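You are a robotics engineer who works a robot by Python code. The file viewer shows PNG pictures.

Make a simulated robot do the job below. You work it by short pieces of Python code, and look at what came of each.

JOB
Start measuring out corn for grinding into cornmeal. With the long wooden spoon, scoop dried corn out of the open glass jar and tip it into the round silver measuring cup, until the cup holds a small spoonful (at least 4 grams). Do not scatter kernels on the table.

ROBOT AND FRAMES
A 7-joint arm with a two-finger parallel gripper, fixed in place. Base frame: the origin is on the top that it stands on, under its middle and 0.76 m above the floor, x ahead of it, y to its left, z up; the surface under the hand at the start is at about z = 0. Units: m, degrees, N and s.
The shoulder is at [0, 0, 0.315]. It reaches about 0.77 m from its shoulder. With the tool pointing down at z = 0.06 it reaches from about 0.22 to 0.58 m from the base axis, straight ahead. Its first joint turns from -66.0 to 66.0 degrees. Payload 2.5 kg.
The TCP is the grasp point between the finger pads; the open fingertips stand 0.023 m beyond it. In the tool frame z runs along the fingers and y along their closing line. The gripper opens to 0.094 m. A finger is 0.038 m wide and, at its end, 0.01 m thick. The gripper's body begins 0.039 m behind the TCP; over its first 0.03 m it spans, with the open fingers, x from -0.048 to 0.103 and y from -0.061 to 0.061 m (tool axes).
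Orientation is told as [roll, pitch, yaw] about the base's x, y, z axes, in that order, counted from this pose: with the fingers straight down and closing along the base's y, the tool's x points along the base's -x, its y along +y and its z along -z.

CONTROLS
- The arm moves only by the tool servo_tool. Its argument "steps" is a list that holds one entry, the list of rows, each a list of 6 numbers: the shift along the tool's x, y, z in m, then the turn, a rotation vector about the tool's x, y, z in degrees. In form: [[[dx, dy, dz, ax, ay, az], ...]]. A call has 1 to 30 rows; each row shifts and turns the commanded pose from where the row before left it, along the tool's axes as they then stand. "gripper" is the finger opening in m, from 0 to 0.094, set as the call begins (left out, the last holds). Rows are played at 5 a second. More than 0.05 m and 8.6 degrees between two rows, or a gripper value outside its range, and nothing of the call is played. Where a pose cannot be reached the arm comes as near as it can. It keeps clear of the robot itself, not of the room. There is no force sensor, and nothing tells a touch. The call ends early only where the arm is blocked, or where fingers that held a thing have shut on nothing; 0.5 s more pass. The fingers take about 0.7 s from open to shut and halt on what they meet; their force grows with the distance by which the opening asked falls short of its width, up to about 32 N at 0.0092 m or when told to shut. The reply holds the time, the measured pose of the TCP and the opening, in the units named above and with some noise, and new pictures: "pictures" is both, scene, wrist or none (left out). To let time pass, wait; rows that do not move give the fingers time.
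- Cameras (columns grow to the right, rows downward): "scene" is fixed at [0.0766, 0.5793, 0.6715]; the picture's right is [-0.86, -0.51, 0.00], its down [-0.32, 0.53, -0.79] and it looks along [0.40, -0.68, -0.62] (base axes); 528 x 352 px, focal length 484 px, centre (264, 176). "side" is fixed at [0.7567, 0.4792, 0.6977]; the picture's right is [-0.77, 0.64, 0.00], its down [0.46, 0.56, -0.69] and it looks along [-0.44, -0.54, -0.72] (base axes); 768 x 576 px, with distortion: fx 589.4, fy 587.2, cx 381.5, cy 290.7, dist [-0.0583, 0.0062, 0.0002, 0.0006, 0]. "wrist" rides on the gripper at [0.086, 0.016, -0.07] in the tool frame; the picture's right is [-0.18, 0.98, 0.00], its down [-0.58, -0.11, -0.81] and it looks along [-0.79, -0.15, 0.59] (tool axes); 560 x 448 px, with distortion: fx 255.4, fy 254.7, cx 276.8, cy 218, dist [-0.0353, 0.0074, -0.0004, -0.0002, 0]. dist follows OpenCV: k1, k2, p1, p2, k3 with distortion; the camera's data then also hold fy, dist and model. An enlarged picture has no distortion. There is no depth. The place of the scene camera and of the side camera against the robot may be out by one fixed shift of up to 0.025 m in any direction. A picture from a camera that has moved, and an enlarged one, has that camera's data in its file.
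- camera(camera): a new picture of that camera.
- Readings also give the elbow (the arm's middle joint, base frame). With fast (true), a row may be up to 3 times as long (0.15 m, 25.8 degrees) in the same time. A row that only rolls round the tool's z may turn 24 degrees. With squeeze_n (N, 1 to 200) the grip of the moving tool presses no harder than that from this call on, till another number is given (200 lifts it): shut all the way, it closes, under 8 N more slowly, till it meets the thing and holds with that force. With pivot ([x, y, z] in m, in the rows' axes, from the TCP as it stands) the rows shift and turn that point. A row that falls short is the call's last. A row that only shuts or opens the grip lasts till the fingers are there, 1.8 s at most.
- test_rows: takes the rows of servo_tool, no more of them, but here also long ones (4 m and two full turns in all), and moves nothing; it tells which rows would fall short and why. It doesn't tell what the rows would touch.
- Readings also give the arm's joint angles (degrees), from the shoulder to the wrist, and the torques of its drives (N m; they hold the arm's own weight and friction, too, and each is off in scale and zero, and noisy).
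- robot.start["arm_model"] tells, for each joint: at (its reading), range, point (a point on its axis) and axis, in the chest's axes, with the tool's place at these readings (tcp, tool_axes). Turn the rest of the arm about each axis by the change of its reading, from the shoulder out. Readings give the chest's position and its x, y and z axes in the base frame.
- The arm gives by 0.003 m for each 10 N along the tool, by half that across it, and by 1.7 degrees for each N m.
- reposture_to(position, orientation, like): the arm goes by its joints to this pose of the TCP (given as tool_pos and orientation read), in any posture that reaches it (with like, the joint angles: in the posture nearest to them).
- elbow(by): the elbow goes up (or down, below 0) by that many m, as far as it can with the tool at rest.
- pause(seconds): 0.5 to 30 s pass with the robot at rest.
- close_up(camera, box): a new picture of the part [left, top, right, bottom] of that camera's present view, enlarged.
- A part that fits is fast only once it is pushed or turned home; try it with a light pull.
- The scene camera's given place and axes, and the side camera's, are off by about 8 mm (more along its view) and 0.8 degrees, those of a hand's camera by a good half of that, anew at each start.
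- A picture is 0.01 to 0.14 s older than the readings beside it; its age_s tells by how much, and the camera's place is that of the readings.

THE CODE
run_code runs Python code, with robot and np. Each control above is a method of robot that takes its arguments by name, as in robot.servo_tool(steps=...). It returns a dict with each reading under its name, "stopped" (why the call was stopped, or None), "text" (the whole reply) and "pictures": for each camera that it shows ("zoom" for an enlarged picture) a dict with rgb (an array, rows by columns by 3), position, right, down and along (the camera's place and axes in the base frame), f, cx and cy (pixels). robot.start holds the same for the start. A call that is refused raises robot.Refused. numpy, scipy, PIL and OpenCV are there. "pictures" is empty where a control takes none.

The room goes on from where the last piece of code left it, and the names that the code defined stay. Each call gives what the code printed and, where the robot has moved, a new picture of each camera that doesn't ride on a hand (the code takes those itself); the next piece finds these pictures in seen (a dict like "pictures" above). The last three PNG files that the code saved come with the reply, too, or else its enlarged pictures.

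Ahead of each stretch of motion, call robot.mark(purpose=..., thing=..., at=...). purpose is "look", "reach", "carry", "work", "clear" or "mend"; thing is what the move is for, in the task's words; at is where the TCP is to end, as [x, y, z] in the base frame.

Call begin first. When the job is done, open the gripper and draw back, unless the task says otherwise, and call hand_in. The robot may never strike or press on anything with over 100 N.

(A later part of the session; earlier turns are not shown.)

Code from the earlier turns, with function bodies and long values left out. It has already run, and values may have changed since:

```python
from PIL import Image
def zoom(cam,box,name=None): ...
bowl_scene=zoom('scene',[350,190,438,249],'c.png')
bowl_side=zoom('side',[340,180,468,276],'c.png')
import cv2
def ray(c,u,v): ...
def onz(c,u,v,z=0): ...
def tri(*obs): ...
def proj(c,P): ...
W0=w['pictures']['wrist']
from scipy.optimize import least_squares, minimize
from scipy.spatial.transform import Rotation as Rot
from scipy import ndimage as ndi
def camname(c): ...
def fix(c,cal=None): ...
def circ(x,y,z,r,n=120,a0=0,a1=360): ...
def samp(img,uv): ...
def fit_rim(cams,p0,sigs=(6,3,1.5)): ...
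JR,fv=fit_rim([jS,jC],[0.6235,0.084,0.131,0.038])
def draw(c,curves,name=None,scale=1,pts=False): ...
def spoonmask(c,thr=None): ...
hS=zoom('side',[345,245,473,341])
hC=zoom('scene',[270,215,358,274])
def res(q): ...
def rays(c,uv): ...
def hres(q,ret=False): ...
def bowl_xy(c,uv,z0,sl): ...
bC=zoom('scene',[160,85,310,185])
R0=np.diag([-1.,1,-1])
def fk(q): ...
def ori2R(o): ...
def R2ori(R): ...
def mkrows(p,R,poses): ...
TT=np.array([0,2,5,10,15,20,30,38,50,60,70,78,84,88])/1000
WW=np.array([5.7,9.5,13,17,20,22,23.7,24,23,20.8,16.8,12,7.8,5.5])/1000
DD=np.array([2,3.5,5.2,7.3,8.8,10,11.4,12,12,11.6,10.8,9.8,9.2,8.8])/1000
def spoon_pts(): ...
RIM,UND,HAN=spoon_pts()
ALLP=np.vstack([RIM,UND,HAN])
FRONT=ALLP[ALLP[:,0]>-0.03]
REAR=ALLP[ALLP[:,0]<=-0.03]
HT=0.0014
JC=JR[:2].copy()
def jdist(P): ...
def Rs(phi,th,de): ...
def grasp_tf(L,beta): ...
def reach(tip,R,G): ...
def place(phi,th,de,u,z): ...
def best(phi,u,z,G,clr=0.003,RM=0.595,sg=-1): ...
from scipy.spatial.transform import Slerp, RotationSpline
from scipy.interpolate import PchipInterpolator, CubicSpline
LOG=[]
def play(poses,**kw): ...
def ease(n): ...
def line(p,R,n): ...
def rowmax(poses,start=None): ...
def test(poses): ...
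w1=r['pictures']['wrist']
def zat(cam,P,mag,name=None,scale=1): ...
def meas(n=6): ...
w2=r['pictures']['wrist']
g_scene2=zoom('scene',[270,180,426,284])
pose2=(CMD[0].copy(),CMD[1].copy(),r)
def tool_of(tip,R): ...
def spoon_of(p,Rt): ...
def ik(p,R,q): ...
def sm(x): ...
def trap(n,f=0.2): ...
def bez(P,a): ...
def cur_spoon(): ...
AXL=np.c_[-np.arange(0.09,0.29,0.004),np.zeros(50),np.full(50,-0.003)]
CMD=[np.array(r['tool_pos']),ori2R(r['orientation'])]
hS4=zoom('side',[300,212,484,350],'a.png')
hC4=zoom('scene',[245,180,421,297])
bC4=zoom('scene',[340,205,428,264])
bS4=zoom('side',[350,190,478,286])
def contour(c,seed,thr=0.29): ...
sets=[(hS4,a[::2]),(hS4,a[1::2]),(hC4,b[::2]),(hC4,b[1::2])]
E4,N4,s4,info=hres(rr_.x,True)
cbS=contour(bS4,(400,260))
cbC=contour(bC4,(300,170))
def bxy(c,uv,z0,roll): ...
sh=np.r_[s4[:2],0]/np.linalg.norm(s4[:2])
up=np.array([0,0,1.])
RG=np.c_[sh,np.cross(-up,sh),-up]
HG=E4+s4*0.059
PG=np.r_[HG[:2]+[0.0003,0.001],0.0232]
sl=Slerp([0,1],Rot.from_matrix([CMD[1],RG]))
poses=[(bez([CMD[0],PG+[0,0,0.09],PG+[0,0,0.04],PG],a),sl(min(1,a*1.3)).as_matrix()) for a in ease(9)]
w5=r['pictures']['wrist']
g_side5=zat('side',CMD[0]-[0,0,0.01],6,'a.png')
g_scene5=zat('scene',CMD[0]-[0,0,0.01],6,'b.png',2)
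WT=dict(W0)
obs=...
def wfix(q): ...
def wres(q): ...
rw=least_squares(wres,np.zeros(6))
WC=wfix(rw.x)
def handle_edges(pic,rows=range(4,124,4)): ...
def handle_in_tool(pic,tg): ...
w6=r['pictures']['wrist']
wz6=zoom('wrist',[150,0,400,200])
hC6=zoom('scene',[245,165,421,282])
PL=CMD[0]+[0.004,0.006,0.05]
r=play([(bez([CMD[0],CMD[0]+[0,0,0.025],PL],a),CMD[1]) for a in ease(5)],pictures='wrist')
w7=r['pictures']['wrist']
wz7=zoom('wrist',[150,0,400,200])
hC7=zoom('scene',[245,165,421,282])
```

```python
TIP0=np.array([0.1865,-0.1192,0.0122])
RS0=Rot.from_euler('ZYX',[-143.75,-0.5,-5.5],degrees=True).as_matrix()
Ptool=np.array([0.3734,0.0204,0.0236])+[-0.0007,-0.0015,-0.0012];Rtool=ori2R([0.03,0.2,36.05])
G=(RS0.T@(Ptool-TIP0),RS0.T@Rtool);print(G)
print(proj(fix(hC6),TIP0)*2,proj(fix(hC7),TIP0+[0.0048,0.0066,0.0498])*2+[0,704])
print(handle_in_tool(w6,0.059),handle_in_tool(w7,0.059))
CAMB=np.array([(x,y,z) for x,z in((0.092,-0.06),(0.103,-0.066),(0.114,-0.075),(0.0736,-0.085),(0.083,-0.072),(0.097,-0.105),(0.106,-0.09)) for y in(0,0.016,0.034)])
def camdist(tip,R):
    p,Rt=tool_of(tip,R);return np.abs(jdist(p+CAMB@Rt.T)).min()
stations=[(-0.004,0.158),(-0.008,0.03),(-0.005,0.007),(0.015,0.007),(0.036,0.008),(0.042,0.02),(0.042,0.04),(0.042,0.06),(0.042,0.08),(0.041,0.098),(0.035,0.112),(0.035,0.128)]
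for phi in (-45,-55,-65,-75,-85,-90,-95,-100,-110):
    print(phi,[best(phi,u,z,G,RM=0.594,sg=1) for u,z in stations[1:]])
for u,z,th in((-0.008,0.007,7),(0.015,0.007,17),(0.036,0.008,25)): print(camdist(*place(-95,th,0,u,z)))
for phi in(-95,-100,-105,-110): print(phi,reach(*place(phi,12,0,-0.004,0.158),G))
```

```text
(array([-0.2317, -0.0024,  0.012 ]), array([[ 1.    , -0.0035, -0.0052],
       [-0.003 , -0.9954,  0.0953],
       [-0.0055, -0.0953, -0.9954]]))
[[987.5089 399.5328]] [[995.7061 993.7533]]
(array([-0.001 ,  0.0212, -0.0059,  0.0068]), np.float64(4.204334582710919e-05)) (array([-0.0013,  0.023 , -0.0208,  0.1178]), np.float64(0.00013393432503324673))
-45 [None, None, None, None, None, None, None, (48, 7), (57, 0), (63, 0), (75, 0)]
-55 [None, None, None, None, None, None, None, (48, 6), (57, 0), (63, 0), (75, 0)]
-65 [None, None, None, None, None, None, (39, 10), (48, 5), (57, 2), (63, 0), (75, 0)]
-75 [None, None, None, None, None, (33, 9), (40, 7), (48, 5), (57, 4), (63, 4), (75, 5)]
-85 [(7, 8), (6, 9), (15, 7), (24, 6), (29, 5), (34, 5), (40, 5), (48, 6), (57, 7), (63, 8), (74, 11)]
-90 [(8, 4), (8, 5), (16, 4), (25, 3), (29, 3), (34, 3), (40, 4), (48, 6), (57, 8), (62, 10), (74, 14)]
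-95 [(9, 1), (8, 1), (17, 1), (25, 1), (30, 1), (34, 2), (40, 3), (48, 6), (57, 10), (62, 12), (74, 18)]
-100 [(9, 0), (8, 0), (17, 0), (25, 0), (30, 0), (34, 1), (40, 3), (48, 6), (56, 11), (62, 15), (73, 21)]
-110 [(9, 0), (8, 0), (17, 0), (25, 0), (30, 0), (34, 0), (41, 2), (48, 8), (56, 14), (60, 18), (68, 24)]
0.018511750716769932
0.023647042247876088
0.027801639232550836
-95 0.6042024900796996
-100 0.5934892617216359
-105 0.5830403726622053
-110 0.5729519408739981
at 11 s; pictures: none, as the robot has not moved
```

```python
tipA,RA=place(-106,12,0,-0.004,0.156);PA,RTA=tool_of(tipA,RA);print(PA,R2ori(RTA),reach(tipA,RA,G))
e0=Rot.from_matrix(spoon_of(*CMD)[1]).as_euler('ZYX',degrees=True);e1=np.array([-106,78,0.]);print(e0)
poses=[]
for a in trap(22,0.2):
    p=bez([CMD[0],CMD[0]+[0.03,0.02,0.12],PA+[-0.09,0.01,-0.01],PA],a)
    c=bez([0,0.12,0.72,1],a);b=bez([0,0.3,0.9,1],a)
    R=Rot.from_euler('ZYX',e0+(e1-e0)*[b,c,b],degrees=True).as_matrix()
    poses.append((p,R@G[1]))
print(rowmax(poses));test(poses)
def show(poses):
    q=np.array(LOG[-1]['joint angles'])
    for p,R in poses:
        q=ik(p,R,q);tp,Rr=spoon_of(p,R);print(p,tp,round(abs(jdist(tp+ALLP@Rr.T)).min(),3),round(reach(tp,Rr,G),3),q.round(0))
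show(poses)
print(onz(fix(bC),400,292,0),onz(fix(bC),140,331,0))
```

```text
[0.6318 0.1235 0.3852] [ -4.6456 -78.3166  73.1589] 0.5806268354605811
[-143.5482   -0.3001   -5.4693]
(np.float64(0.026484163363911926), np.float64(5.484711940926988))
every row is in reach
[0.3791 0.0266 0.0766] [ 0.1942 -0.1132  0.0645] 0.235 0.385 [ -0.  45.   5. 111.  -8.  24. -26.]
[0.3819 0.0284 0.0866] [ 0.1996 -0.1143  0.0708] 0.231 0.384 [  1.  43.   5. 111.  -8.  25. -27.]
[0.387  0.0318 0.1023] [ 0.2091 -0.1155  0.0797] 0.224 0.383 [  2.  41.   7. 111.  -8.  26. -29.]
[0.3946 0.0367 0.1219] [ 0.2228 -0.116   0.0894] 0.214 0.383 [  4.  38.   9. 112.  -7.  26. -31.]
[0.4039 0.0425 0.1432] [ 0.2398 -0.1153  0.0983] 0.203 0.385 [  6.  36.  13. 111.  -6.  27. -35.]
[0.4145 0.0491 0.1648] [ 0.2593 -0.1131  0.1059] 0.189 0.388 [ 10.  33.  17. 110.  -4.  28. -38.]
[0.4263 0.0561 0.1865] [ 0.2811 -0.1091  0.1123] 0.178 0.394 [ 13.  32.  21. 109.  -2.  28. -43.]
[0.4391 0.0634 0.2082] [ 0.3051 -0.1031  0.1178] 0.166 0.401 [ 17.  31.  26. 107.   1.  29. -48.]
[0.4529 0.0709 0.2295] [ 0.3309 -0.0949  0.1225] 0.157 0.411 [ 21.  31.  31. 105.   4.  30. -53.]
[0.4674 0.0785 0.2503] [ 0.3581 -0.0846  0.1266] 0.15 0.422 [ 25.  32.  35. 102.   7.  31. -58.]
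[0.4825 0.086  0.2704] [ 0.3863 -0.072   0.1303] 0.148 0.434 [ 29.  34.  40.  98.  10.  32. -62.]
[0.4982 0.0932 0.2896] [ 0.415  -0.0573  0.1338] 0.143 0.448 [ 31.  36.  44.  94.  12.  33. -66.]
[0.5142 0.1    0.3076] [ 0.4437 -0.0408  0.1372] 0.132 0.463 [ 33.  39.  48.  90.  14.  35. -70.]
[0.5305 0.1063 0.3243] [ 0.4721 -0.023   0.1406] 0.111 0.479 [ 34.  43.  51.  85.  15.  36. -73.]
[0.5469 0.1118 0.3394] [ 0.4996 -0.0041  0.1441] 0.088 0.496 [ 34.  47.  54.  80.  17.  38. -76.]
[0.5632 0.1166 0.3528] [0.526  0.0151 0.1475] 0.064 0.512 [ 33.  51.  56.  74.  18.  41. -78.]
[0.5794 0.1203 0.3641] [0.551  0.034  0.1506] 0.043 0.529 [ 31.  55.  58.  68.  19.  43. -80.]
[0.5953 0.1229 0.3733] [0.5744 0.052  0.1534] 0.025 0.545 [ 29.  59.  60.  61.  19.  46. -82.]
[0.6101 0.1241 0.3798] [0.5951 0.0676 0.1552] 0.022 0.56 [ 27.  63.  61.  54.  20.  49. -83.]
[0.6218 0.1242 0.3834] [0.6109 0.0791 0.156 ] 0.03 0.571 [ 24.  66.  62.  48.  20.  52. -84.]
[0.6293 0.1237 0.3848] [0.6208 0.0857 0.1561] 0.035 0.578 [ 22.  68.  62.  43.  21.  54. -84.]
[0.6318 0.1235 0.3852] [0.6241 0.0878 0.156 ] 0.036 0.581 [ 22.  69.  62.  41.  21.  55. -84.]
[ 0.5152 -0.1734  0.    ] [ 0.6341 -0.0551  0.    ]
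at 11 s; pictures: scene, side
```

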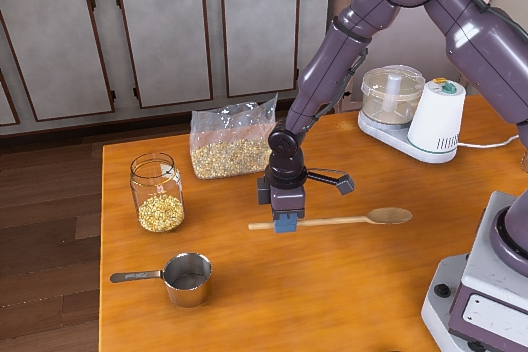

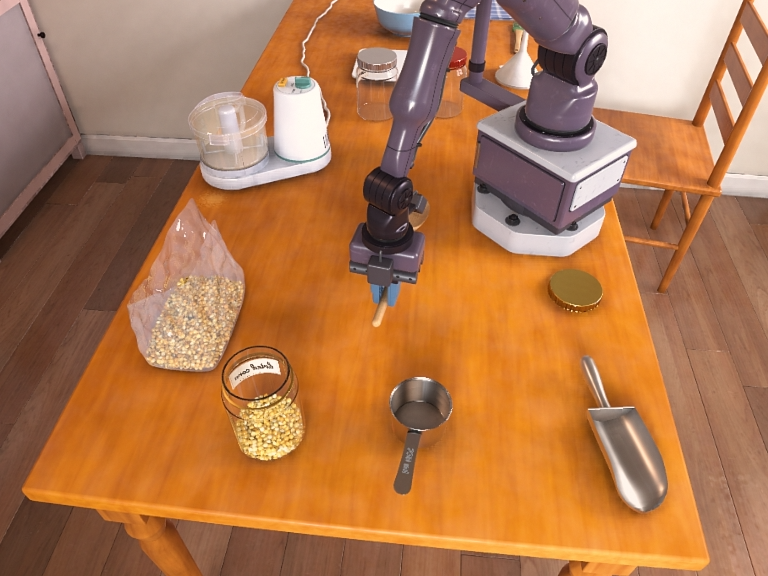

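```python
_play=play
def play(poses,**kw):
    r=_play(poses,**kw)
    if r['stopped']: CMD[0],CMD[1]=np.array(r['tool_pos']),ori2R(r['orientation'])
    return r
robot.mark(purpose='carry',thing='long wooden spoon',at=[float(x) for x in PA])
r=play(poses)
wz8=zoom('wrist',[150,0,400,200])
tp,Rr=cur_spoon();print(tp,spoon_of(*CMD)[0])
a8=zat('side',tp+[0,0,0.03],4);b8=zat('scene',tp+[0,0,0.03],4);pose8=(CMD[0].copy(),CMD[1].copy(),r)
a8h=zat('side',tp+[0,0,0.17],2.5);b8h=zat('scene',tp+[0,0,0.17],2.5)
cur=[circ(*JR),tp+RIM@Rr.T,tp+AXL@Rr.T]
draw(a8,cur,'a.png',1.5);draw(b8,cur,'b.png',2);
Image.fromarray(np.hstack([wz7['rgb'],wz8['rgb']])).save('c.png')
```

```text
t 15.5 pos [0.6327, 0.1235, 0.3845] ori [-4.9, -78.1, 73.3] open 0.0111 err [ 0.0009  0.     -0.0007] [-0.2224  0.0127 -0.108 ] stop None
  q [21.8, 69.1, 62.4, 41.5, 20.4, 54.8, -83.9] tau [0.52, -12.05, 4.11, -3.15, 1.12, -0.22, 0.07]
[0.6249 0.087  0.1555] [0.6241 0.0878 0.156 ]
at 16 s; pictures: scene, side, a.png, b.png, c.png
```

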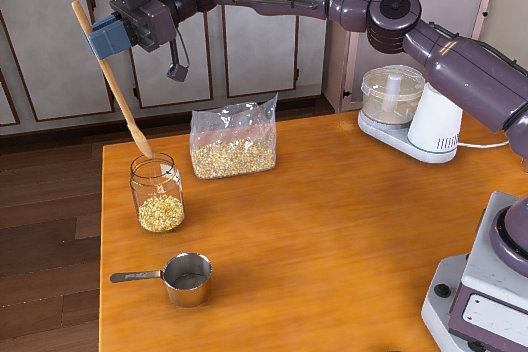

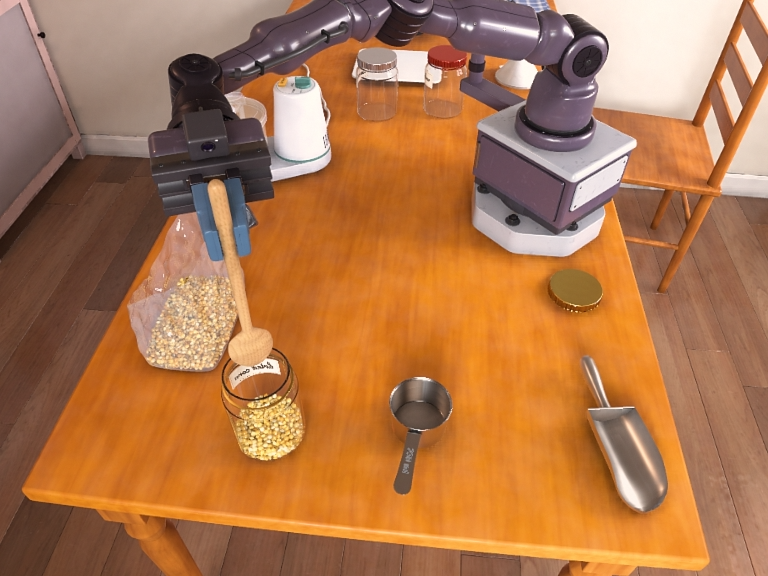

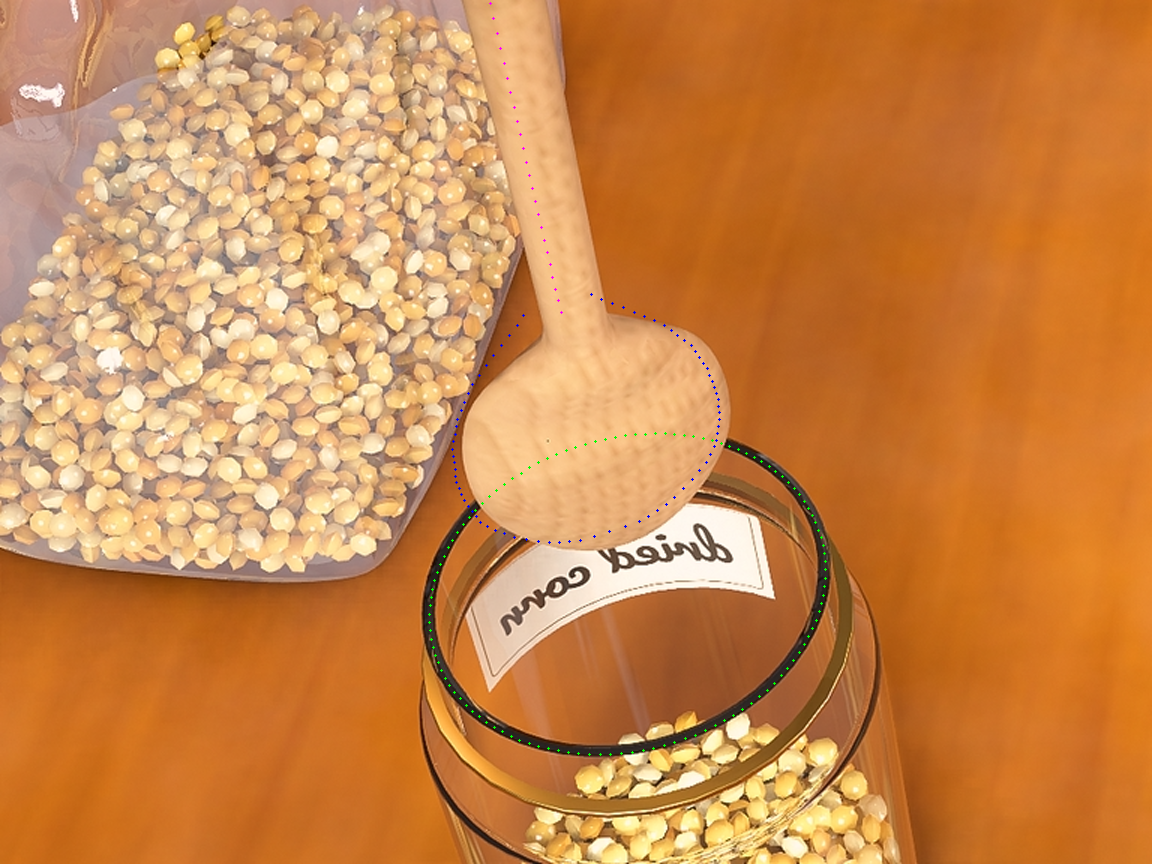

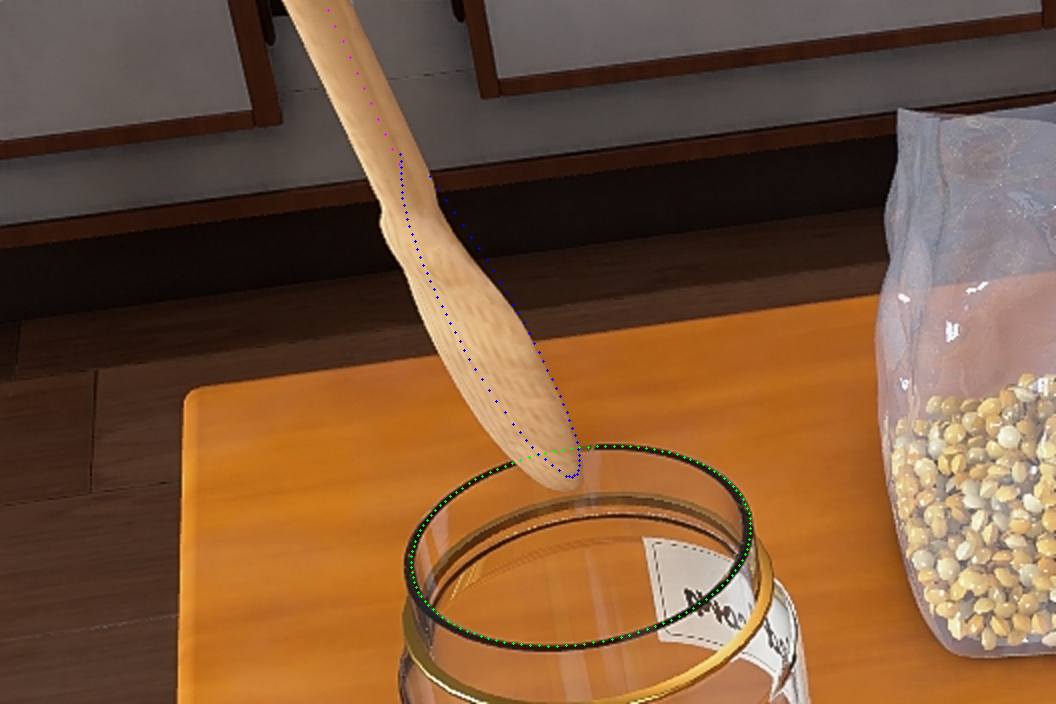

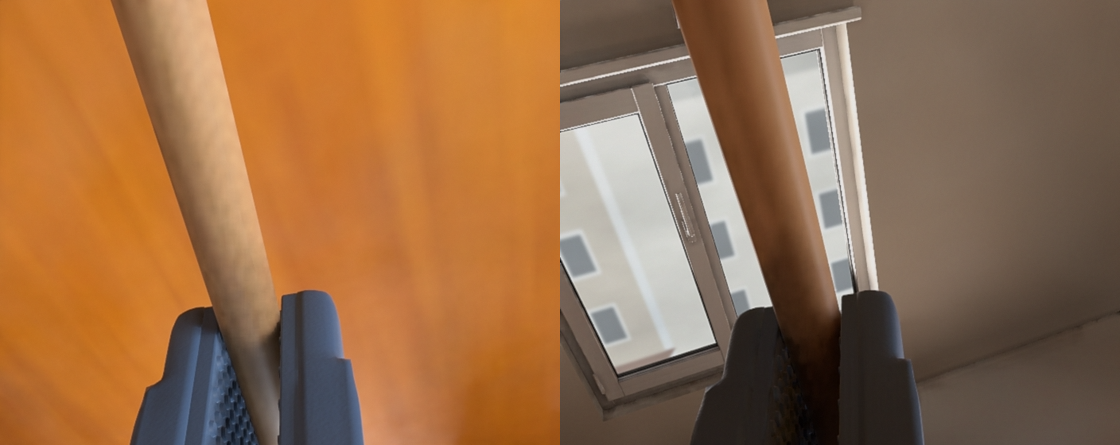

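```python
a8z=zat('side',tp+[0,0,0.04],6);b8z=zat('scene',tp+[0,0,0.04],6)
def edge_snap(c,poly,n=140,rng=14):
    # resample a rough outline and snap each point to the strongest colour edge along its normal
    poly=np.array(poly,float);d=np.r_[0,np.cumsum(np.linalg.norm(np.diff(poly,axis=0),axis=1))];t=np.linspace(0,d[-1],n)
    cs=CubicSpline(d,poly);P=cs(t);Tn=cs(t,1);Nn=np.c_[Tn[:,1],-Tn[:,0]]/np.linalg.norm(Tn,axis=1)[:,None]
    im=cv2.GaussianBlur(c['rgb'].astype(np.float32),(0,0),0.8);o=np.arange(-rng,rng+.01,0.25);out=[]
    for p,nn in zip(P,Nn):
        uv=p+o[:,None]*nn;v=np.stack([samp(im[...,k],uv) for k in range(3)],1);g=np.linalg.norm(np.gradient(v,axis=0),axis=1)
        out.append(uv[np.argmax(g)])
    return np.array(out)
Image.fromarray(a8z['rgb']).save('a.png');Image.fromarray(b8z['rgb']).resize((1056,704),Image.LANCZOS).save('b.png')
draw(b8h,cur,'c.png',2);
```

```text
at 16 s; pictures: a.png, b.png, c.png
```

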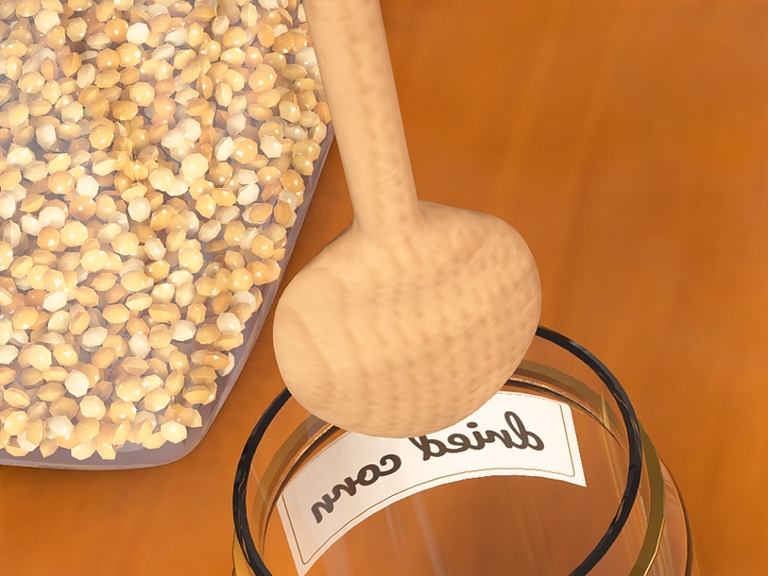

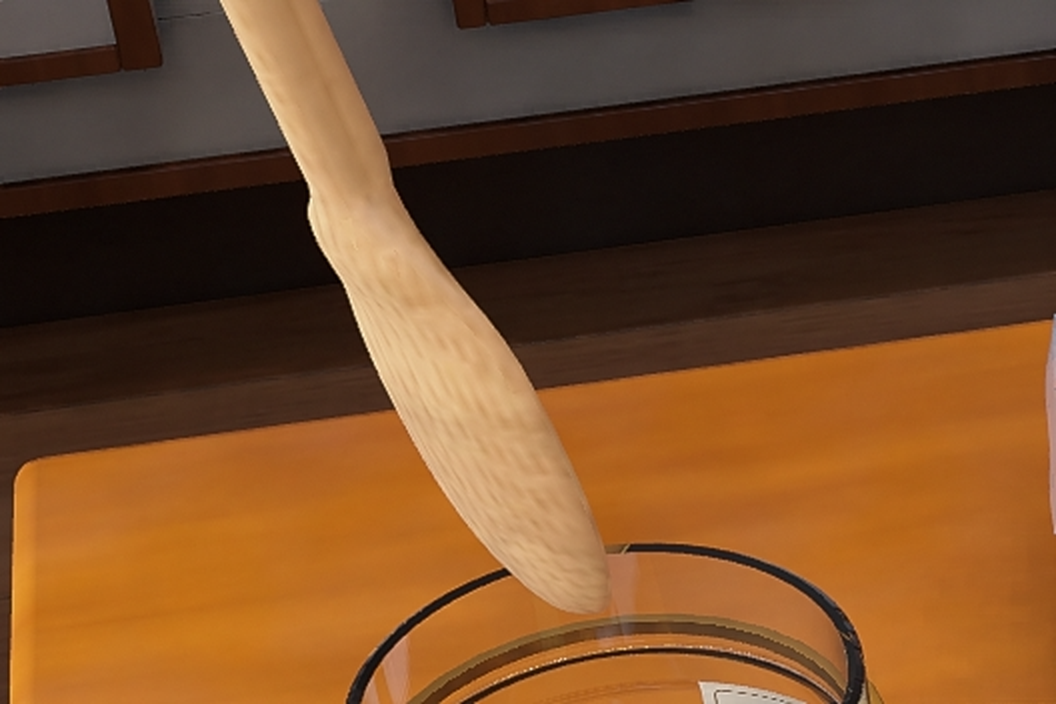

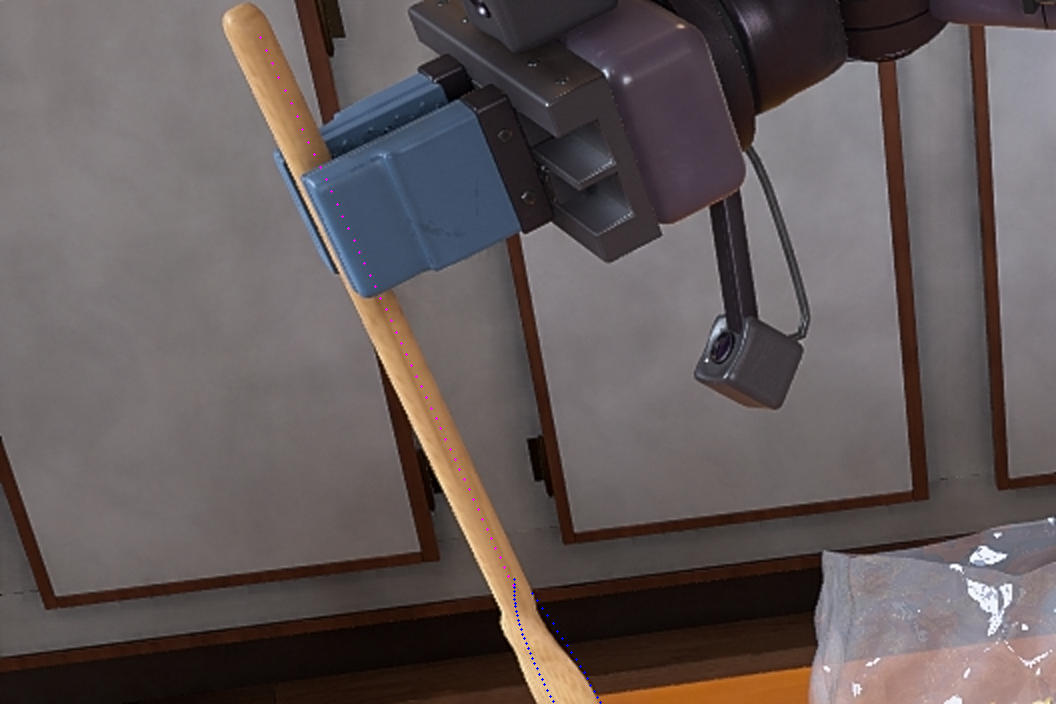

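```python
eS=edge_snap(a8z,[(305,268),(283,295),(274,335),(283,380),(315,415),(390,437),(450,423),(500,387),(530,345),(541,295),(530,250),(505,222)],70,6)
eC=edge_snap(b8z,np.array([(356,318),(385,388),(430,470),(480,540),(520,582),(560,608),(592,612),(607,600),(608,570),(590,515),(560,445),(520,362),(480,308)])/2-0.25,80,4)
hS8=np.vstack([edge_snap(a8z,[(307,10),(330,110),(352,205)],15,6),edge_snap(a8z,[(381,10),(398,100),(416,190)],15,6)])
hC8=np.vstack([edge_snap(b8h,np.array([(228,42),(255,100),(275,140)])/2,8,3),edge_snap(b8h,np.array([(268,25),(290,70),(313,118)])/2,8,3),edge_snap(b8h,np.array([(362,320),(425,450),(490,585)])/2,15,3),edge_snap(b8h,np.array([(402,310),(465,450),(525,575)])/2,15,3)])
TS=np.array([0,2,5,10,16,24,32,40,50,60,70.])/1000
tf_=np.r_[0,1,2,3.5,5,7.5,np.arange(10,71,3)]/1000;af=np.radians(np.linspace(0,180,19))
def surf(sp):
    n=len(TS);w_,e_,d_=[PchipInterpolator(TS,sp[i*n:(i+1)*n])(tf_) for i in range(3)];ex=sp[-1]*100
    X=np.repeat(-tf_,len(af));Y=np.outer(w_,np.cos(af)).ravel();Z=(e_[:,None]+np.outer(-d_-e_,np.abs(np.sin(af))**ex)).ravel()
    return np.c_[X,Y,Z]
def hull_sd(uvm,uv):
    h=uvm[cv2.convexHull(uvm.astype(np.float32),returnPoints=False)[:,0]];e=np.roll(h,-1,0)-h;n=np.c_[e[:,1],-e[:,0]]/(np.linalg.norm(e,axis=1)[:,None]+1e-12)
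    n*=np.sign(np.einsum('ij,ij->i',n,h-h.mean(0)))[:,None]
    return ((uv[:,None]-h[None])*n[None]).sum(2).max(1)
def han_res(c,uv,tip,R):
    p,d=rays(c,uv);A=tip+R@[0,0,-0.003];s_=R[:,0];n=np.cross(d,s_);nn=np.linalg.norm(n,axis=1);n/=nn[:,None]
    t=np.einsum('ij,ij->i',np.cross(d,np.tile(p-A,(len(d),1))),n)/nn
    return np.abs(n@(p-A))-np.interp(t+0.292,[.01,.05,.09,.13,.19],[.0064,.00634,.00615,.0058,.0055])
c1=bowl_side['cn'];c2=bowl_scene['cn']
views=[(0,bowl_side,c1[c1[:,1]<270][::5]),(0,bowl_scene,c2[c2[:,0]>255][::5]),(1,bS4,cbS[(cbS[:,1]<290)][::4]),(1,bC4,cbC[cbC[:,0]>240][::5]),(2,a8z,eS[6:-6]),(2,b8z,eC[2:-2])]
hviews=[(0,hS,hS['cn'][hS['cn'][:,1]<465][::30]),(0,bowl_side,c1[c1[:,1]>350][::25]),(0,hC,hC['cn'][hC['cn'][:,0]>85][::30]),(0,bowl_scene,c2[c2[:,0]<160][::20]),(1,hS4,sets[0][1][::8]),(1,hC4,sets[2][1][::8]),(2,a8z,hS8),(2,b8h,hC8)]
base=[(np.array([0.1899,-0.174,0.0125]),Rot.from_euler('ZYX',[-126.94,-0.9,5.5],degrees=True).as_matrix()),(TIP0,RS0),(tp,Rr)]
sp0=np.r_[np.interp(TS,TT,WW),np.zeros(len(TS)),np.interp(TS,TT,DD),0.015]
def unpack(x): return x[20:]+sp0,[(b[0]+x[6*i:6*i+3],b[1]@Rot.from_rotvec(x[6*i+3:6*i+6]*10).as_matrix()) for i,b in enumerate(base)]
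def jres(x):
    sp,ps=unpack(x);Sf=surf(sp);o=[]
    for k,(i,c,uv) in enumerate(views):
        t_,R=ps[i]
        if i<2: t_=t_+R[:,0]*x[18+i]*(1 if k%2 else -1)
        cf=fix(c);o.append(hull_sd(proj(cf,t_+Sf@R.T),uv)*((t_-cf['position'])@cf['along'])/c['f'])
    for i,c,uv in hviews: o.append(han_res(c,uv,*ps[i]))
    n=len(TS);dx=x[20:]
    o+=[np.diff(dx[i*n:(i+1)*n],2)*0.7 for i in range(3)]+[dx*0.03,x[16:18]*1.0]
    return np.concatenate(o)
fr=least_squares(jres,np.zeros(20+len(sp0)),loss='soft_l1',f_scale=0.0002,diff_step=None,x_scale=1e-3,max_nfev=40)
SP,ps=unpack(fr.x);n=len(TS);print(np.std(fr.fun));print(TS*1000);print((SP[:3*n].reshape(3,n)*1000).round(1),SP[-1]*100,fr.x[18:20])
for t_,R in ps: print(t_,Rot.from_matrix(R).as_euler('ZYX',degrees=True))
print('now vs model',ps[2][0]-tp,np.degrees(fr.x[15:18]*10))
Sf=surf(SP)
draw(a8z,[ps[2][0]+Sf@ps[2][1].T],'a.png');draw(b8z,[ps[2][0]+Sf@ps[2][1].T],'b.png',2);draw(bowl_scene,[ps[0][0]+ps[0][1][:,0]*fr.x[18]+Sf@ps[0][1].T],'c.png',2);
```

```text
0.00023395889183835142
[ 0.  2.  5. 10. 16. 24. 32. 40. 50. 60. 70.]
[[ 6.2  9.5 12.7 16.4 19.7 22.3 23.7 24.1 23.5 21.7 18.3]
 [-0.1  0.2  0.5  0.6  0.6  0.6  0.6  0.5  0.4  0.3 -0.4]
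 [ 3.   3.7  4.9  6.9  8.3  9.5 10.  10.4 10.3  9.9  9. ]] 1.7165420641896054 [0.0019 0.0019]
[ 0.1908 -0.173   0.0128] [-126.9296   -0.8261    7.3662]
[ 0.188  -0.118   0.0132] [-143.6789   -0.68     -5.7455]
[0.6232 0.0883 0.1539] [-106.2592   77.4138   -0.2269]
now vs model [-0.0016  0.0013 -0.0016] [-0.0896 -0.3689 -0.0814]
at 16 s; pictures: a.png, b.png, c.png
```

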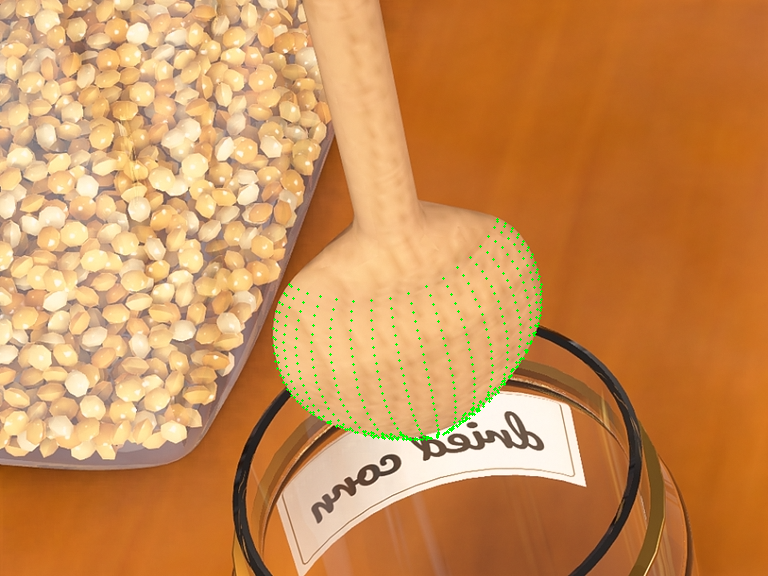

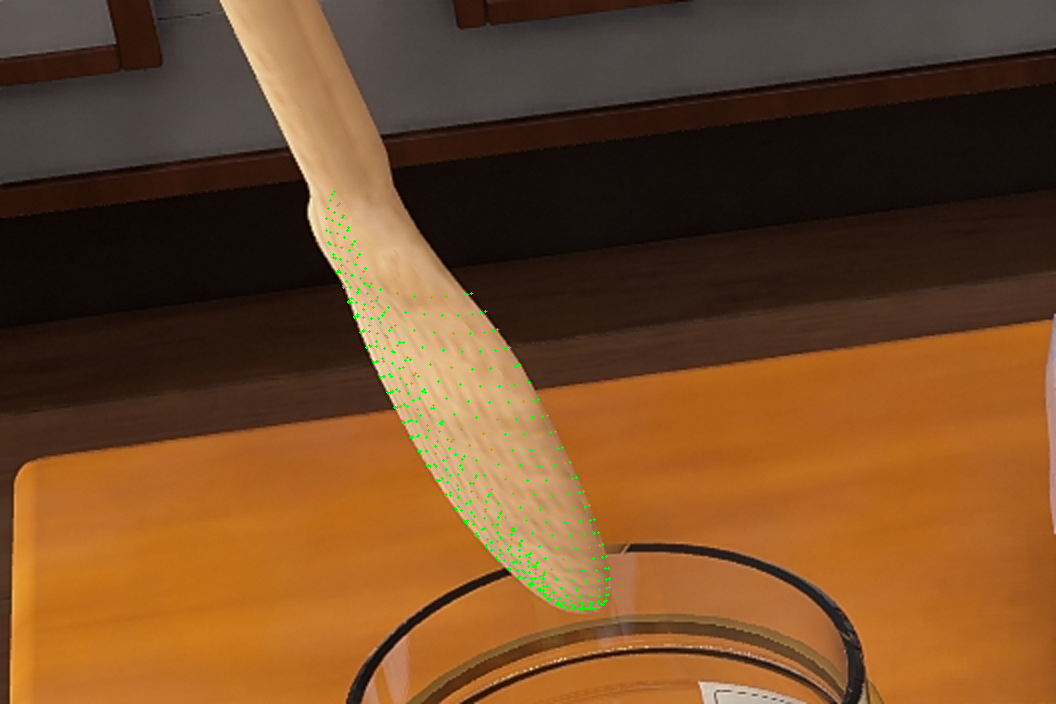

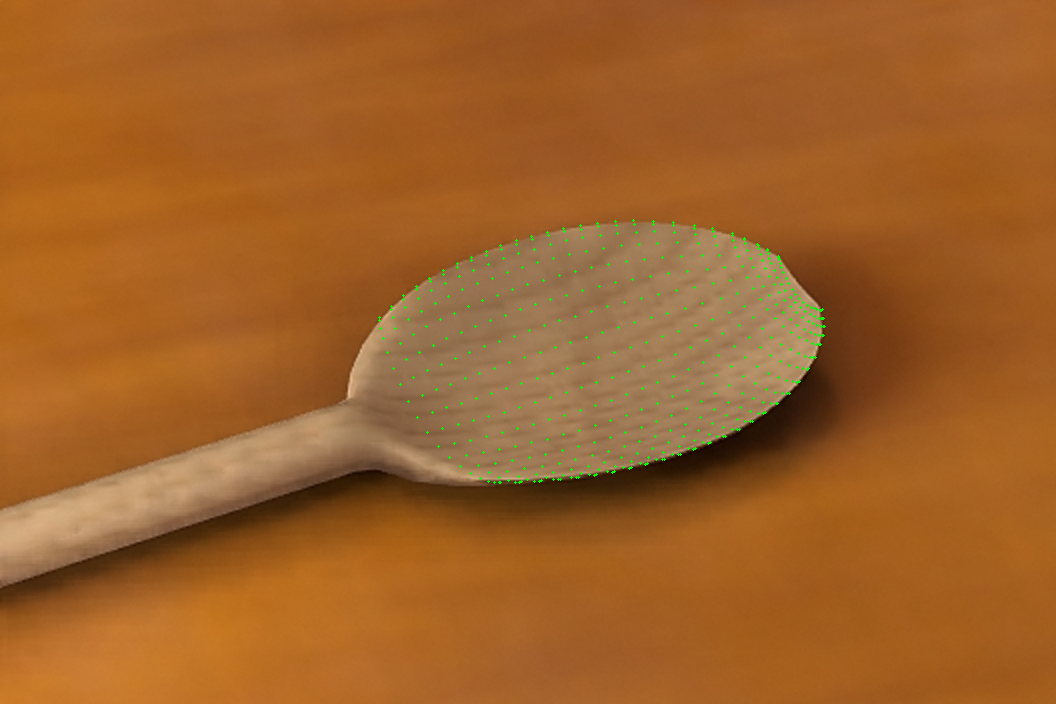

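```python
tnow,Rnow=ps[2]
G=(Rnow.T@(CMD[0]-tnow),Rnow.T@CMD[1]);print(G)
def thmax(phi,de,u,z,clr=0.003):
    lo,hi=0,100
    for th in np.arange(100,0,-2.):
        tip,R=place(phi,th,de,u,z)
        if jdist(tip+REAR@R.T).min()>=clr: lo,hi=th,th+2;break
    for i in range(6):
        m=(lo+hi)/2;tip,R=place(phi,m,de,u,z)
        if jdist(tip+REAR@R.T).min()>=clr: lo=m
        else: hi=m
    return lo
# u, z, phi, delta
WP=[(-0.0125,0.040,-100,0),(-0.012,0.025,-99.5,0),(-0.005,0.0155,-99,0),(0.008,0.0118,-98.5,0),(0.022,0.0115,-98,0),(0.033,0.0135,-97.5,0.3),(0.0395,0.019,-97,0.8),(0.0415,0.028,-96,1.5),
    (0.0416,0.04,-94,2.5),(0.0416,0.06,-86,4.8),(0.0412,0.08,-74,5.2),(0.0405,0.095,-66,2.6),(0.0375,0.104,-63,1),(0.0345,0.112,-61,0),(0.033,0.119,-60,0)]
for u,z,phi,de in WP:
    th=thmax(phi,de,u,z);tip,R=place(phi,th,de,u,z)
    print(u,z,phi,de,round(th,1),'front gap',round(1000*jdist(tip+FRONT@R.T).min(),1),'reach',round(reach(tip,R,G),4),'cam',round(camdist(tip,R),3))
```

```text
(array([-0.2336, -0.0017,  0.0151]), array([[ 0.9999, -0.0035, -0.0155],
       [-0.002 , -0.9955,  0.0948],
       [-0.0158, -0.0948, -0.9954]]))
-0.0125 0.04 -100 0 7.6 front gap 14.1 reach 0.5836 cam 0.042
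-0.012 0.025 -99.5 0 6.8 front gap 14.6 reach 0.5854 cam 0.031
-0.005 0.0155 -99 0 9.6 front gap 17.7 reach 0.5872 cam 0.027
0.008 0.0118 -98.5 0 15.1 front gap 19.6 reach 0.5887 cam 0.028
0.022 0.0115 -98 0 20.9 front gap 16.3 reach 0.5905 cam 0.03
0.033 0.0135 -97.5 0.3 25.5 front gap 9.4 reach 0.5913 cam 0.033
0.0395 0.019 -97 0.8 29.0 front gap 3.0 reach 0.5913 cam 0.039
0.0415 0.028 -96 1.5 31.6 front gap 1.0 reach 0.5915 cam 0.045
0.0416 0.04 -94 2.5 34.6 front gap 0.9 reach 0.5921 cam 0.055
0.0416 0.06 -86 4.8 40.6 front gap 0.8 reach 0.5929 cam 0.072
0.0412 0.08 -74 5.2 48.6 front gap 1.1 reach 0.5932 cam 0.087
0.0405 0.095 -66 2.6 56.0 front gap 1.9 reach 0.5935 cam 0.097
0.0375 0.104 -63 1 59.9 front gap 2.6 reach 0.5918 cam 0.103
0.0345 0.112 -61 0 63.5 front gap 1.8 reach 0.5882 cam 0.107
0.033 0.119 -60 0 67.8 front gap 3.1 reach 0.5814 cam 0.11
at 16 s; pictures: none, as the robot has not moved
```

```python
def path(keys,n=None):
    # keys: (row, u, z, phi, delta, theta or None)
    K=np.array([[k[0],k[1],k[2],k[3],k[4],k[5] if k[5] is not None else thmax(k[3],k[4],k[1],k[2])] for k in keys],float)
    pad=np.vstack([np.r_[K[0,0]-3,K[0,1:]],K,np.r_[K[-1,0]+3,K[-1,1:]]])
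    f=PchipInterpolator(pad[:,0],pad[:,1:]);out=[]
    for i in np.arange(K[0,0]+1,K[-1,0]+0.1):
        u,z,phi,de,th=f(i);out.append(tool_of(*place(phi,th,de,u,z)))
    return out
def check(poses):
    a=[]
    for p,R in poses:
        t_,Rr=spoon_of(p,R);a.append((1000*np.abs(jdist(t_+FRONT@Rr.T)+HT).min()-1000*HT,1000*np.abs(jdist(t_+REAR@Rr.T)+HT).min()-1000*HT,1000*reach(t_,Rr,G)))
    a=np.array(a);print('front',a[:,0].round(1),'\nrear',a[:,1].round(1),'\nreach',a[:,2].max(),rowmax(poses))
def look(mag=4.5,P=None):
    t_,Rr=spoon_of(*CMD);P=np.r_[JC,0.068] if P is None else P
    a=zat('side',P,mag);b=zat('scene',P,mag*0.88)
    cur=[circ(JC[0],JC[1],JR[2],JR[3]),t_+RIM@Rr.T,t_+AXL@Rr.T]
    draw(a,cur,'a.png',1.5);draw(b,cur,'b.png',2.2)
    print('jar',fit_rim([a,b],[JC[0],JC[1],JR[2],JR[3]],(3,1.5)))
    return a,b
keys=[(0,-0.0042,0.1539,-106.3,0,12.6),(5,-0.009,0.095,-103,0,9.5),(10,-0.0125,0.038,-100,0,7.2),(13,-0.0115,0.024,-99.5,0,6.9),(16,-0.005,0.0158,-99,0,None),(20,0.008,0.012,-98.5,0,None),(24,0.021,0.0117,-98,0,None),(28,0.030,0.0128,-97.6,0.2,None)]
poses=path(keys);check(poses);test(poses)
robot.mark(purpose='work',thing='dried corn in the glass jar',at=[float(x) for x in poses[-1][0]])
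r=play(poses)
a9,b9=look();wz9=zoom('wrist',[150,0,400,200]);Image.fromarray(np.hstack([wz8['rgb'],wz9['rgb']])).save('c.png')
print(cur_spoon()[0],spoon_of(*CMD)[0])
```

```text
front [31.5 24.2 15.8 10.3  9.3  9.5 14.7 14.5 14.3 14.2 14.3 14.6 14.9 15.6
 16.6 17.7 18.5 19.2 19.5 19.6 19.4 18.8 18.  16.8 15.4 13.8 12.4 11.8] 
rear [46.2 35.9 22.5 10.8  7.7  6.6  5.3  4.6  4.2  3.4  3.1  3.   3.2  3.2
  3.2  3.1  3.1  3.   3.   3.   3.1  3.   3.   3.   2.9  3.   3.   3. ] 
reach 591.1992388427566 (np.float64(0.015286315233358093), np.float64(1.4836235048217004))
every row is in reach
t 21.7 pos [0.627, 0.1356, 0.2312] ori [-5.2, -66.8, 82.0] open 0.0112 err [-0.0005 -0.0004 -0.0008] [ 0.1682  0.1518 -0.2142] stop None
  q [15.1, 82.1, 55.3, 32.8, 13.5, 62.5, -92.8] tau [-0.09, -12.23, 2.85, -3.43, 0.87, 0.07, 0.12]
jar (array([0.6231, 0.0839, 0.1324, 0.038 ]), np.float64(168.27212349131918))
[0.6177 0.0545 0.0118] [0.6191 0.0542 0.0128]
at 24 s; pictures: scene, side, a.png, b.png, c.png
```

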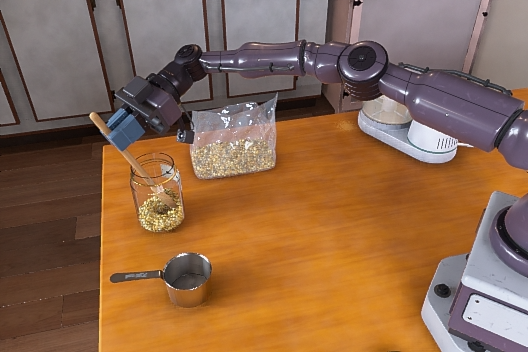

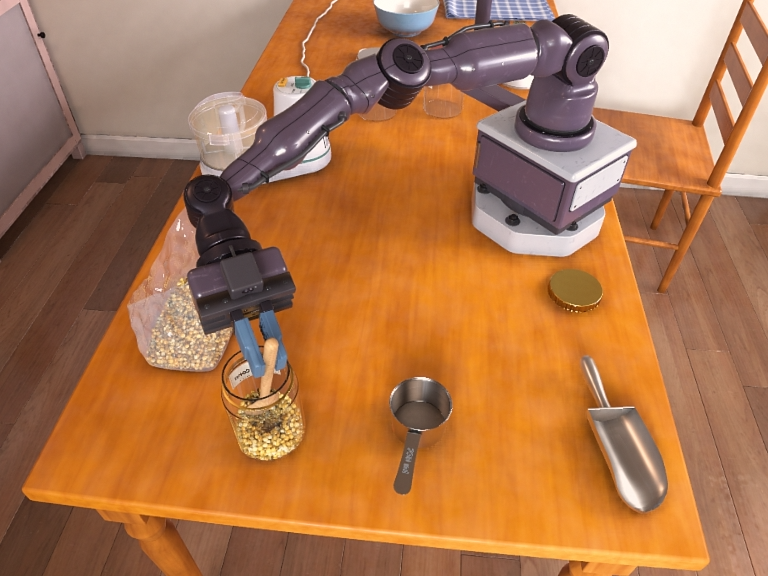

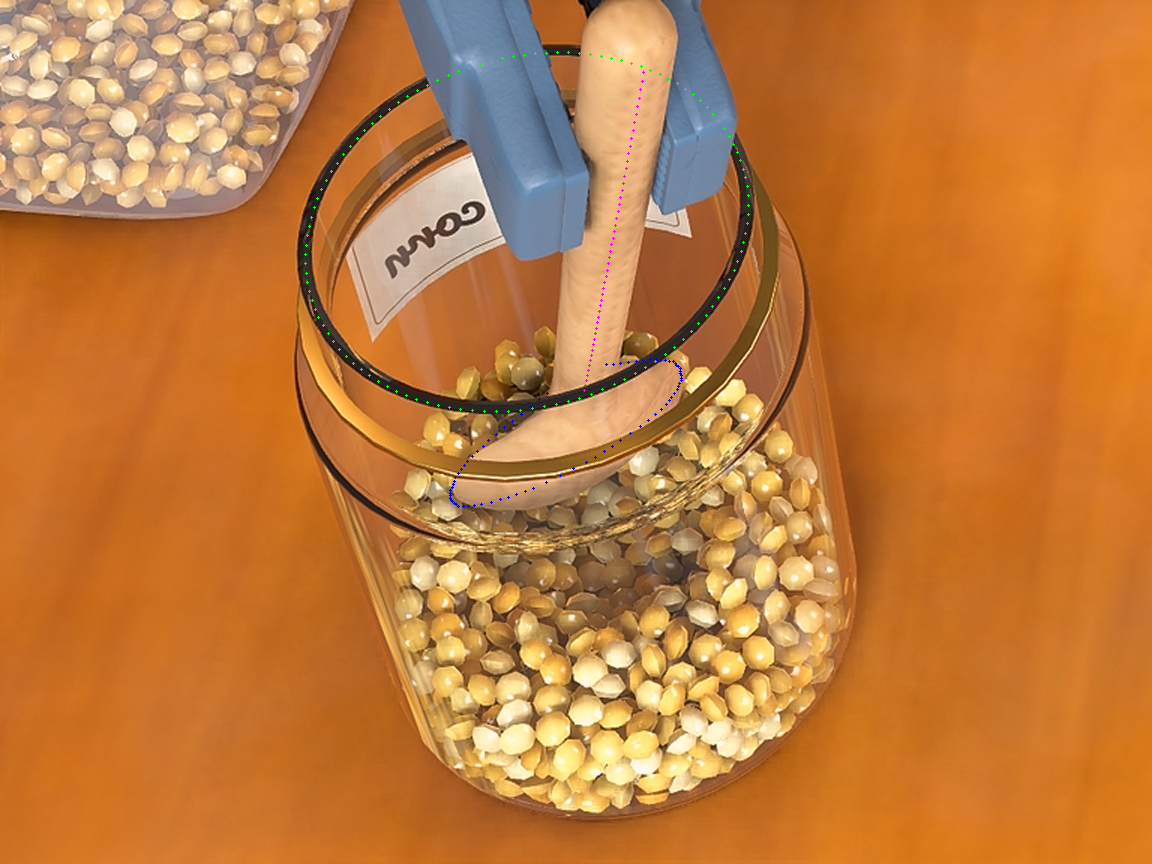

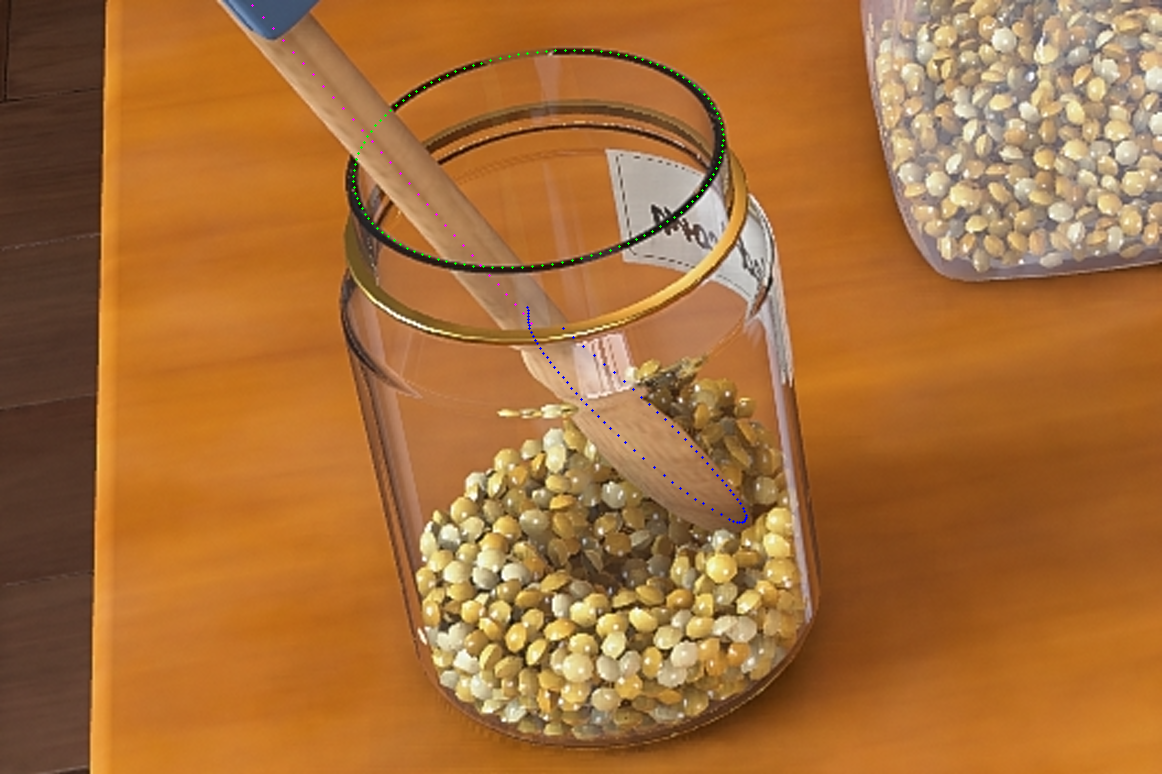

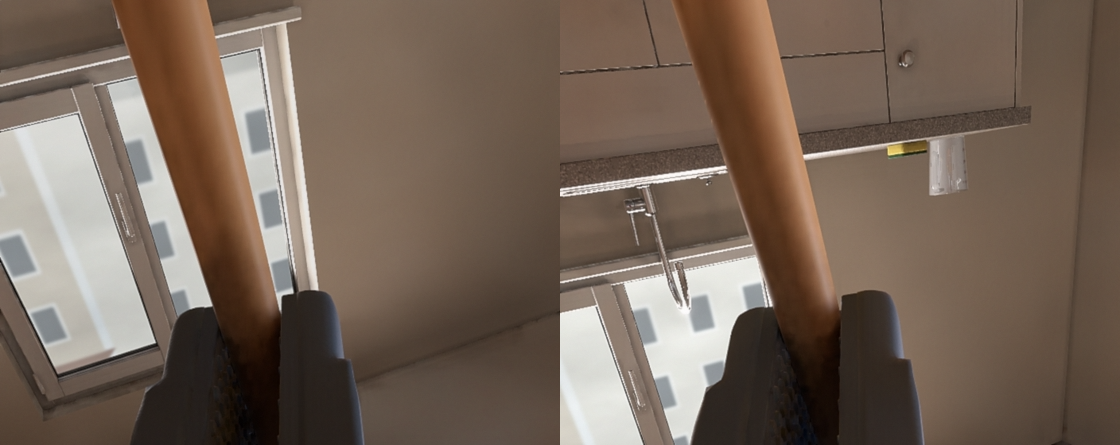

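```python
keys=[(0,0.030,0.0128,-97.6,0.2,None),(4,0.0358,0.0152,-97.3,0.5,None),(8,0.0398,0.020,-97,0.8,None),(12,0.0415,0.028,-96,1.5,None),(16,0.0416,0.040,-94,2.5,None),(20,0.0416,0.050,-90.5,3.7,None)]
poses=path(keys);check(poses)
robot.mark(purpose='work',thing='dried corn in the glass jar',at=[float(x) for x in poses[-1][0]])
r=play(poses)
a10,b10=look();wz10=zoom('wrist',[150,0,400,200]);Image.fromarray(np.hstack([wz8['rgb'],wz10['rgb']])).save('c.png')
print(cur_spoon()[0],spoon_of(*CMD)[0])
```

```text
front [11.3 10.   8.2  6.6  5.5  4.4  3.4  2.7  2.1  1.6  1.2  1.   0.9  0.9
  0.9  0.9  0.9  0.9  0.8  0.8] 
rear [3.  3.1 3.2 3.1 3.1 3.1 3.  3.  3.  3.1 3.2 3.1 2.9 3.  3.1 3.  3.  2.9
 2.9 3. ] 
reach 592.6266495713659 (np.float64(0.004440405688266992), np.float64(1.7025694246045684))
t 28.6 pos [0.6091, 0.1731, 0.2434] ori [-10.3, -53.4, 95.1] open 0.0112 err [ 0.001   0.0009 -0.0008] [ 0.0877 -0.0465 -0.4819] stop None
  q [8.6, 76.4, 49.0, 32.1, 6.5, 66.9, -90.6] tau [-0.96, -12.08, 2.89, -3.7, 1.05, 0.02, 0.16]
jar (array([0.6228, 0.0844, 0.1328, 0.0381]), np.float64(169.56525159567644))
[0.6238 0.0435 0.0491] [0.6237 0.0424 0.05  ]
at 29 s; pictures: scene, side, a.png, b.png, c.png
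```

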